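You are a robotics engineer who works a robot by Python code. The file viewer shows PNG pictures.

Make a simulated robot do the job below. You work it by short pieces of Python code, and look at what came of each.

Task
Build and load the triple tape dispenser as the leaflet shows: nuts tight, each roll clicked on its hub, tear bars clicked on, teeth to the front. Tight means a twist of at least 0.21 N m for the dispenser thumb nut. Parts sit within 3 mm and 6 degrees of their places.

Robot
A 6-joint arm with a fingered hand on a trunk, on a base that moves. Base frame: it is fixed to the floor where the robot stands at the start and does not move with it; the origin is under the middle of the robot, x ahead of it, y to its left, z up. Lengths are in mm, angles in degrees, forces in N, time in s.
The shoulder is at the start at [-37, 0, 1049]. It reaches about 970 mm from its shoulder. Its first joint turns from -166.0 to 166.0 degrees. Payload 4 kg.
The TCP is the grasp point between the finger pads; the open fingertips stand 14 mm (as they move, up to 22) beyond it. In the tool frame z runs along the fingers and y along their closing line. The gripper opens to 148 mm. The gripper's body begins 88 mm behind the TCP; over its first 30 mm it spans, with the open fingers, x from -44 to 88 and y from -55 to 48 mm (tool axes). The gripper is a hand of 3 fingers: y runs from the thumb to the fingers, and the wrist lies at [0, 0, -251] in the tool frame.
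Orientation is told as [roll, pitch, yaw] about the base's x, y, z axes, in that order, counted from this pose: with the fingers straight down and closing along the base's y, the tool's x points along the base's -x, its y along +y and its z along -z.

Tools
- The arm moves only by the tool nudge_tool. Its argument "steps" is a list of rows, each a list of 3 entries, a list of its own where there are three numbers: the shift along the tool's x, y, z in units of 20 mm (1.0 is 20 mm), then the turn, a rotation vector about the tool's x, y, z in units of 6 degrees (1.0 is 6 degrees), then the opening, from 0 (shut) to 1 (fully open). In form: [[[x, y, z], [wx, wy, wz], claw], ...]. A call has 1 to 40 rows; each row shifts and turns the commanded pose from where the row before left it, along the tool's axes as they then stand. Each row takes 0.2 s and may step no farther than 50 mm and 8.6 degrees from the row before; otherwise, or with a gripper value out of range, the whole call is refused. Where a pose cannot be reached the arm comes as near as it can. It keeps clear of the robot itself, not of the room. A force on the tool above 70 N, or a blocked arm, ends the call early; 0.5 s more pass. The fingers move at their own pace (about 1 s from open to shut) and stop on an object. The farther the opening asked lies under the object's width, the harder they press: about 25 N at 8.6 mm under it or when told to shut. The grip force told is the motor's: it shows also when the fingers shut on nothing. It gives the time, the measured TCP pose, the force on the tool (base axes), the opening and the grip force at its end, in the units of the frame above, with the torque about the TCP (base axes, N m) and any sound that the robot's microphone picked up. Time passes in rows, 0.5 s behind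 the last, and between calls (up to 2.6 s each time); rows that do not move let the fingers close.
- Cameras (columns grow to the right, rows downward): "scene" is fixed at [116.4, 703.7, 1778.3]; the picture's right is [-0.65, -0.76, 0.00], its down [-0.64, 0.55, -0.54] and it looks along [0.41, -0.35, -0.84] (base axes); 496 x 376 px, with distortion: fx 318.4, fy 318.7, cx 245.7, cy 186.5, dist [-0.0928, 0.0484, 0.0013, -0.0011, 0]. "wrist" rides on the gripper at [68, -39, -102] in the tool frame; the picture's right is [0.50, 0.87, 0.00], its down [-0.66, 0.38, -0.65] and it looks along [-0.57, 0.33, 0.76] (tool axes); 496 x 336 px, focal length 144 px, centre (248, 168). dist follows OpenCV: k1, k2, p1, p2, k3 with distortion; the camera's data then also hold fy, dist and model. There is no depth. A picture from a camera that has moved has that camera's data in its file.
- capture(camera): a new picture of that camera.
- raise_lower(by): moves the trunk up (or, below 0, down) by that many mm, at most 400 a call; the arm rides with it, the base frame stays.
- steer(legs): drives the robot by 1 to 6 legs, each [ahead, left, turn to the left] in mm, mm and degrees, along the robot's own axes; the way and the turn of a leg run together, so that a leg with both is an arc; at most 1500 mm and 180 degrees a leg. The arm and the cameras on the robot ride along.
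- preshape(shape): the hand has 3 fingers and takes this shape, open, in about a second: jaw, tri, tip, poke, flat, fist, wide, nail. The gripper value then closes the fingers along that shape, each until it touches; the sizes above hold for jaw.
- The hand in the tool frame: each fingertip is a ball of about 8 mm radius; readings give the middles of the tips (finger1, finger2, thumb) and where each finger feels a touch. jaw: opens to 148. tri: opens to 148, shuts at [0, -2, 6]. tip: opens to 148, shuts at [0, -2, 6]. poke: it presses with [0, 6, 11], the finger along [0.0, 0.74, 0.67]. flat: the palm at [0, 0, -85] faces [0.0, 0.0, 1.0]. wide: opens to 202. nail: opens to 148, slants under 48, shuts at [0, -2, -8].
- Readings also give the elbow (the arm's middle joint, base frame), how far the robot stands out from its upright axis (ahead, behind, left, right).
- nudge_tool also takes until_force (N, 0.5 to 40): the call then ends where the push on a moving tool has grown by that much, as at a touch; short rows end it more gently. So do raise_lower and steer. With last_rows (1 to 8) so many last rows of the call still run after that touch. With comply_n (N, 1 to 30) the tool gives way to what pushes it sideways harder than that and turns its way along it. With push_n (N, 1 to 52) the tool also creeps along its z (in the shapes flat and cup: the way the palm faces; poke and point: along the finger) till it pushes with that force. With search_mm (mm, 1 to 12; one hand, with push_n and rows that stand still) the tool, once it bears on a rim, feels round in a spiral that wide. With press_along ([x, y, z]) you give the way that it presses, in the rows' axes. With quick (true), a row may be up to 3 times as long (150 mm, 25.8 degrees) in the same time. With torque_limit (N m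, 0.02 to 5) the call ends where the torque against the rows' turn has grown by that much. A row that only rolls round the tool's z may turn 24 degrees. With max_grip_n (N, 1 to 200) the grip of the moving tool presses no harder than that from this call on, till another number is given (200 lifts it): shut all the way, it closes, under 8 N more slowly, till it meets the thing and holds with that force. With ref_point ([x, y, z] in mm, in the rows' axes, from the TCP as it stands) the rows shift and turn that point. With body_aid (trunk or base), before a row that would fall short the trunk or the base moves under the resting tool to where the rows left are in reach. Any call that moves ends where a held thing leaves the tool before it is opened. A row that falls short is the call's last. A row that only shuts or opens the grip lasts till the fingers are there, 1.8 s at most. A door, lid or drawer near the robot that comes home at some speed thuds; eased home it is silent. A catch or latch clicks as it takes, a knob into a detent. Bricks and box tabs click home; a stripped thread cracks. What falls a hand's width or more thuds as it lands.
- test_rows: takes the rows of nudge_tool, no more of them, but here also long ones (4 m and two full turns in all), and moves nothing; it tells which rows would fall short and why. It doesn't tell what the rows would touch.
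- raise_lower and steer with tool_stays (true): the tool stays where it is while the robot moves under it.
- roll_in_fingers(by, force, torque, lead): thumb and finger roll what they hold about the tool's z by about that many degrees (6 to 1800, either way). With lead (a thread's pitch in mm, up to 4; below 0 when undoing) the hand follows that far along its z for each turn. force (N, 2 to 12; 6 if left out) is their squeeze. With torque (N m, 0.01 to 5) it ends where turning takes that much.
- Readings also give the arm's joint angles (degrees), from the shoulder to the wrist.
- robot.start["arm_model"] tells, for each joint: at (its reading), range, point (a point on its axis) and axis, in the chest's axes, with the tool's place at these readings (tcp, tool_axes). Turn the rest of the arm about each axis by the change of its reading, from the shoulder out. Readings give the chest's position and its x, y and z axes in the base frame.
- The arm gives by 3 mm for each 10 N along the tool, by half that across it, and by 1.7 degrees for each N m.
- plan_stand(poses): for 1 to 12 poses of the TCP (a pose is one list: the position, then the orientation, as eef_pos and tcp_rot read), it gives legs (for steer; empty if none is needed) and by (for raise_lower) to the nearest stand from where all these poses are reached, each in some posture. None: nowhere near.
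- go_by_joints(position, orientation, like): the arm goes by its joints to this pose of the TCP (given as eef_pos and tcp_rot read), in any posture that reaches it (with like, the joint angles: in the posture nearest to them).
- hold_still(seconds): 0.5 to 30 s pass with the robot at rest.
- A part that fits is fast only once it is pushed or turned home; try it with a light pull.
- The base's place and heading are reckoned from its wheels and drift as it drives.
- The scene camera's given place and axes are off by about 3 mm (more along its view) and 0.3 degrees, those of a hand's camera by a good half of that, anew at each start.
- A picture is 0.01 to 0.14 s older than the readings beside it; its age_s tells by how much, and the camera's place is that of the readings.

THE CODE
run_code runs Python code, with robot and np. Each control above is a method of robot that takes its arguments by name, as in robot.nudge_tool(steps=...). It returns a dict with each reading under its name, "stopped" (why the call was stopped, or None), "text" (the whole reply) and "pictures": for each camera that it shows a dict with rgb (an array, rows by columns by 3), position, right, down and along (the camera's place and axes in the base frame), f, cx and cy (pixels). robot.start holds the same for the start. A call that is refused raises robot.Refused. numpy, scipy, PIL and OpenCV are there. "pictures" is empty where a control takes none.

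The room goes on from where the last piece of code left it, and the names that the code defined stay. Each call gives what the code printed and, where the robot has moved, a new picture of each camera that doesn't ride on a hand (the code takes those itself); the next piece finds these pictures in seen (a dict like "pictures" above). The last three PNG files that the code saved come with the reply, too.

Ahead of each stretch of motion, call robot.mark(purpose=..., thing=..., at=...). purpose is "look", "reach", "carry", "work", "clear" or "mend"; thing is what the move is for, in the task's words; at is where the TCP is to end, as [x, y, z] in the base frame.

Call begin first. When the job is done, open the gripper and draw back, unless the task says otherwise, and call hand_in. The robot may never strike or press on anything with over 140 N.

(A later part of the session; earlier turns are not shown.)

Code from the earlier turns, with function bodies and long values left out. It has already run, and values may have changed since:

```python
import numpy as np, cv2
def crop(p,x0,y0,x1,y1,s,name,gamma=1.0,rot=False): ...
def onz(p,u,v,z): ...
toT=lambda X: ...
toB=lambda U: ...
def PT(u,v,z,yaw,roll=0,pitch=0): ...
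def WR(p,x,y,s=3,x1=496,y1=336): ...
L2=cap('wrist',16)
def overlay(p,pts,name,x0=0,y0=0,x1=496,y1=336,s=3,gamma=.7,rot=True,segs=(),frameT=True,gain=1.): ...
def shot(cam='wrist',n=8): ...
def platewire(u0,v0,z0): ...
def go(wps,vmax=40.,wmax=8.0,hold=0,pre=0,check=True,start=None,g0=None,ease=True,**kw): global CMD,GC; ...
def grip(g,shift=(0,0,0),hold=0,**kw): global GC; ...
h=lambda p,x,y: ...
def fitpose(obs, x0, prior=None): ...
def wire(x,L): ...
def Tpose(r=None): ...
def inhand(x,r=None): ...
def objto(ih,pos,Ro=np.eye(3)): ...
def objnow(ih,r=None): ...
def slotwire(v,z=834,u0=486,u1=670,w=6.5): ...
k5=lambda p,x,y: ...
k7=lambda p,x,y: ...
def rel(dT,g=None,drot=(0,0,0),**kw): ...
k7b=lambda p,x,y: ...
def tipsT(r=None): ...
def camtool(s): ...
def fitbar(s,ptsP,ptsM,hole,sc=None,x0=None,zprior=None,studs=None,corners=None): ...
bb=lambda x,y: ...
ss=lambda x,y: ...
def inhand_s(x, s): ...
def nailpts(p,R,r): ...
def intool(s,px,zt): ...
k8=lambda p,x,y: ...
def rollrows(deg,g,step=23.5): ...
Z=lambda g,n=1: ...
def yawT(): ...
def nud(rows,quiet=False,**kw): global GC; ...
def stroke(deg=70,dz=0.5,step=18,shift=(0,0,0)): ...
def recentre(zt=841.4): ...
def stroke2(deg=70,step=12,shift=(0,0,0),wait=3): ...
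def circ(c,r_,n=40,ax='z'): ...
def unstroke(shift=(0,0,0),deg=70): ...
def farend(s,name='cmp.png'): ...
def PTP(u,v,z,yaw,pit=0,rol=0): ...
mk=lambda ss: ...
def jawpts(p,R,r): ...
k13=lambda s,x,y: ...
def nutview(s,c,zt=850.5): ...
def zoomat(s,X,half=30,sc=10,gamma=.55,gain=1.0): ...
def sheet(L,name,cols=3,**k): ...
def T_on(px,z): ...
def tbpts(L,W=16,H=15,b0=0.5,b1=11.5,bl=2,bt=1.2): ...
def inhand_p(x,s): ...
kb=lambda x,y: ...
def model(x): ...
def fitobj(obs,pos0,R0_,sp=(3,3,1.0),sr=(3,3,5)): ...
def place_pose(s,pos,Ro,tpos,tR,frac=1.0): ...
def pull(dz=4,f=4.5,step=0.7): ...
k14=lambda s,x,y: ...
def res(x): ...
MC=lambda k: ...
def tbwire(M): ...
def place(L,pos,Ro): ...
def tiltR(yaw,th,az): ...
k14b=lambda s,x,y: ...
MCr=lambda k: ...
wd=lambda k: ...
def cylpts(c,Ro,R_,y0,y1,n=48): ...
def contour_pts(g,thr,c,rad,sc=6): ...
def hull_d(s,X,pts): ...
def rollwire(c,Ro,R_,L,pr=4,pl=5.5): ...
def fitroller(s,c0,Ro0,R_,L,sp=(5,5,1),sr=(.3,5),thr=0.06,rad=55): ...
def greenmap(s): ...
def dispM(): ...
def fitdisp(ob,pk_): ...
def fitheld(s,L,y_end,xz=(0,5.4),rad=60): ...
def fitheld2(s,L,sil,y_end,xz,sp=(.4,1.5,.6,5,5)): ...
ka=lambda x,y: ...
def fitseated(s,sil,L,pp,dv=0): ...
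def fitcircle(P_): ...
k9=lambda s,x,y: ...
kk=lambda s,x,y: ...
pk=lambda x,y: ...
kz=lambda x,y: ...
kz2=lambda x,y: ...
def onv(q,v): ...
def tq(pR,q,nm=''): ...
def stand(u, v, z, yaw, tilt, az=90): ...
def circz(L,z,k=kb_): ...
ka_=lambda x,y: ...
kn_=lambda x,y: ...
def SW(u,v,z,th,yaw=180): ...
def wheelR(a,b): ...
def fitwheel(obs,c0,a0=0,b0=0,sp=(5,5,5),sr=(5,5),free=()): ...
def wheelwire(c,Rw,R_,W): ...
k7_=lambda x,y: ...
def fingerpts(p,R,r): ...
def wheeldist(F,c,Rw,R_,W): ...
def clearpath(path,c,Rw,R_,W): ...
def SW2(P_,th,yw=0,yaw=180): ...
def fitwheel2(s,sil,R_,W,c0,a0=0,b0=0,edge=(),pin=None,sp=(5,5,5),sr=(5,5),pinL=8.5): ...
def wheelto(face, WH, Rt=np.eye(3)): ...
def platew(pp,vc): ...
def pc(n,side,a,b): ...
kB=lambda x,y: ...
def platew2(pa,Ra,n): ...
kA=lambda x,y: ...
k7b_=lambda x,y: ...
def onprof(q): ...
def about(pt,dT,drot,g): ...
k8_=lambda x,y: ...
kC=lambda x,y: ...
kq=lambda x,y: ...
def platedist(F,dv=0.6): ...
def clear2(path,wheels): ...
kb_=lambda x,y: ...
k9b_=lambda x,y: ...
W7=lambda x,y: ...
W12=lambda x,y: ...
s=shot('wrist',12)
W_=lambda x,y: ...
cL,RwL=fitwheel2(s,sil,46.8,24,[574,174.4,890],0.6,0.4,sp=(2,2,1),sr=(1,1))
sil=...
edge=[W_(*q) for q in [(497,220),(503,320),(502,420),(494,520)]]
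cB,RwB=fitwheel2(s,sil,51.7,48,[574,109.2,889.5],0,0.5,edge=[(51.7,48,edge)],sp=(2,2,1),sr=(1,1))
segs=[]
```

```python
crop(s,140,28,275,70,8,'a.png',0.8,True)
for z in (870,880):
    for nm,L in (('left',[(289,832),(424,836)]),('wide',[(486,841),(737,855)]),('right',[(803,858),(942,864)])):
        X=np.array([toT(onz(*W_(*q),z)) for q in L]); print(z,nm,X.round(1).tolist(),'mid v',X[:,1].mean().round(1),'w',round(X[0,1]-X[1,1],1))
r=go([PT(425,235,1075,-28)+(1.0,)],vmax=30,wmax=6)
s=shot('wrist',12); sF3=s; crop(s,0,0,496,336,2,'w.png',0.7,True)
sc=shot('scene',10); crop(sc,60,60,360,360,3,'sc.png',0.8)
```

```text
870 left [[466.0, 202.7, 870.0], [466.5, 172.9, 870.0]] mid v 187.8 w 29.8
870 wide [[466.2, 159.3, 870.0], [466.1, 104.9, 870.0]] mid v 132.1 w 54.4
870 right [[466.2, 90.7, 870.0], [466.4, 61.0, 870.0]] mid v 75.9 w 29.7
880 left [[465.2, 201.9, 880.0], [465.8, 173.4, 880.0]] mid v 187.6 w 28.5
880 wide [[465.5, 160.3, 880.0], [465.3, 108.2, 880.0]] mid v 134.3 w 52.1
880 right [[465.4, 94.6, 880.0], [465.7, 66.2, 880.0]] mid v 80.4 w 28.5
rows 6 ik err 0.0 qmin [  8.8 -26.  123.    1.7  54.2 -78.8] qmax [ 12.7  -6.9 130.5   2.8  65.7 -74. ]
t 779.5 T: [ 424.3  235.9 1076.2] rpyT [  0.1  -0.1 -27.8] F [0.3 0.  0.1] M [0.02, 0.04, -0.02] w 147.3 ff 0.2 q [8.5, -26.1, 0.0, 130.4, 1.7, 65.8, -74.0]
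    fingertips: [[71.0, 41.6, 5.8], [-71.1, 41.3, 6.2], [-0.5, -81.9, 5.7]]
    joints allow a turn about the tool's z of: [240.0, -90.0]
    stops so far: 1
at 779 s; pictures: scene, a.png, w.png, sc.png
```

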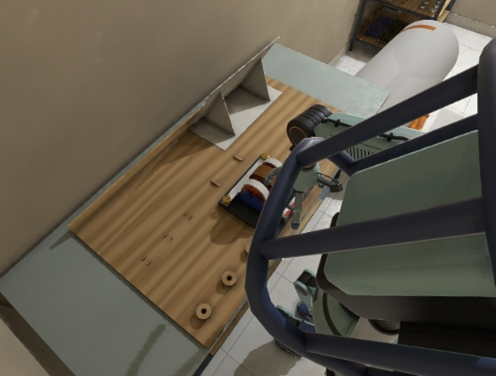

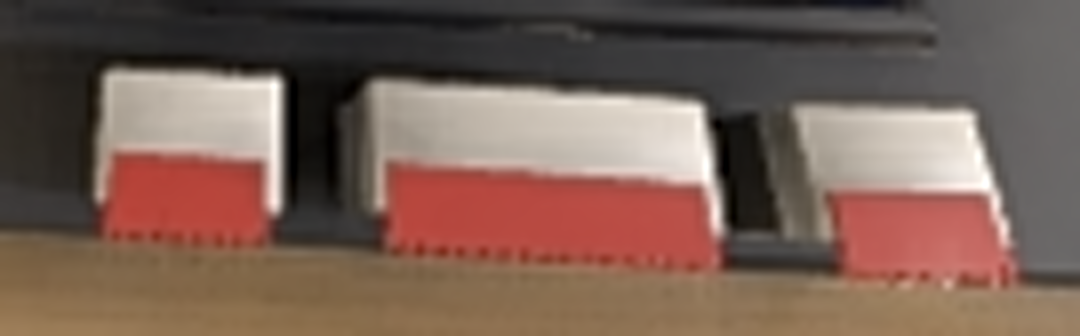

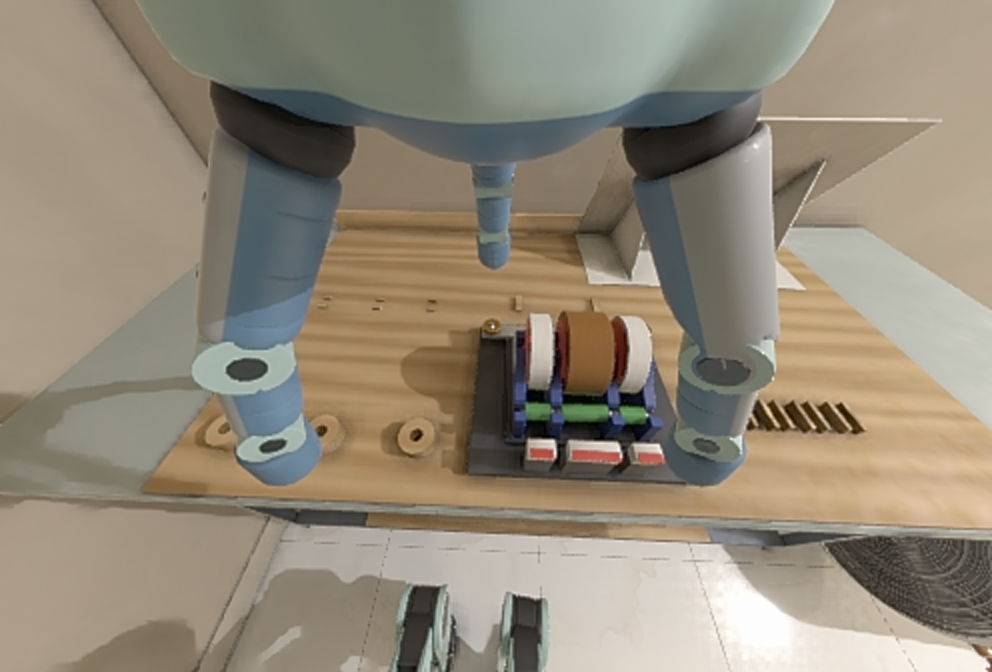

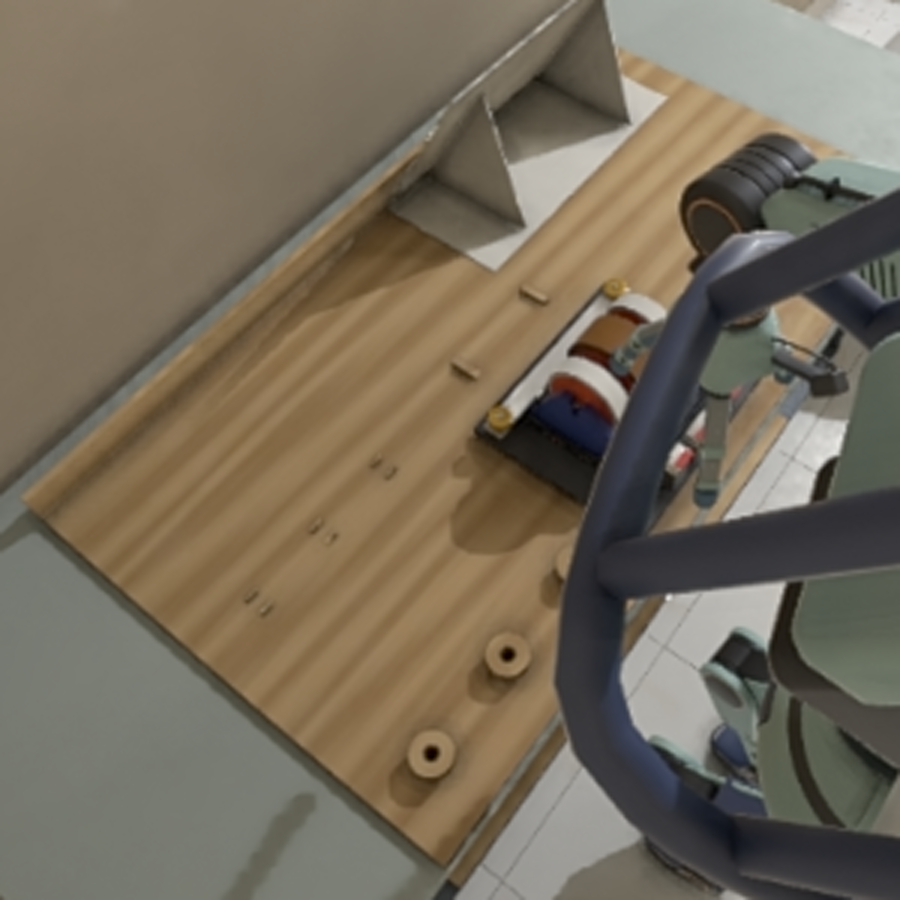

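Request:
hand_in()

```text
Handed in.
```

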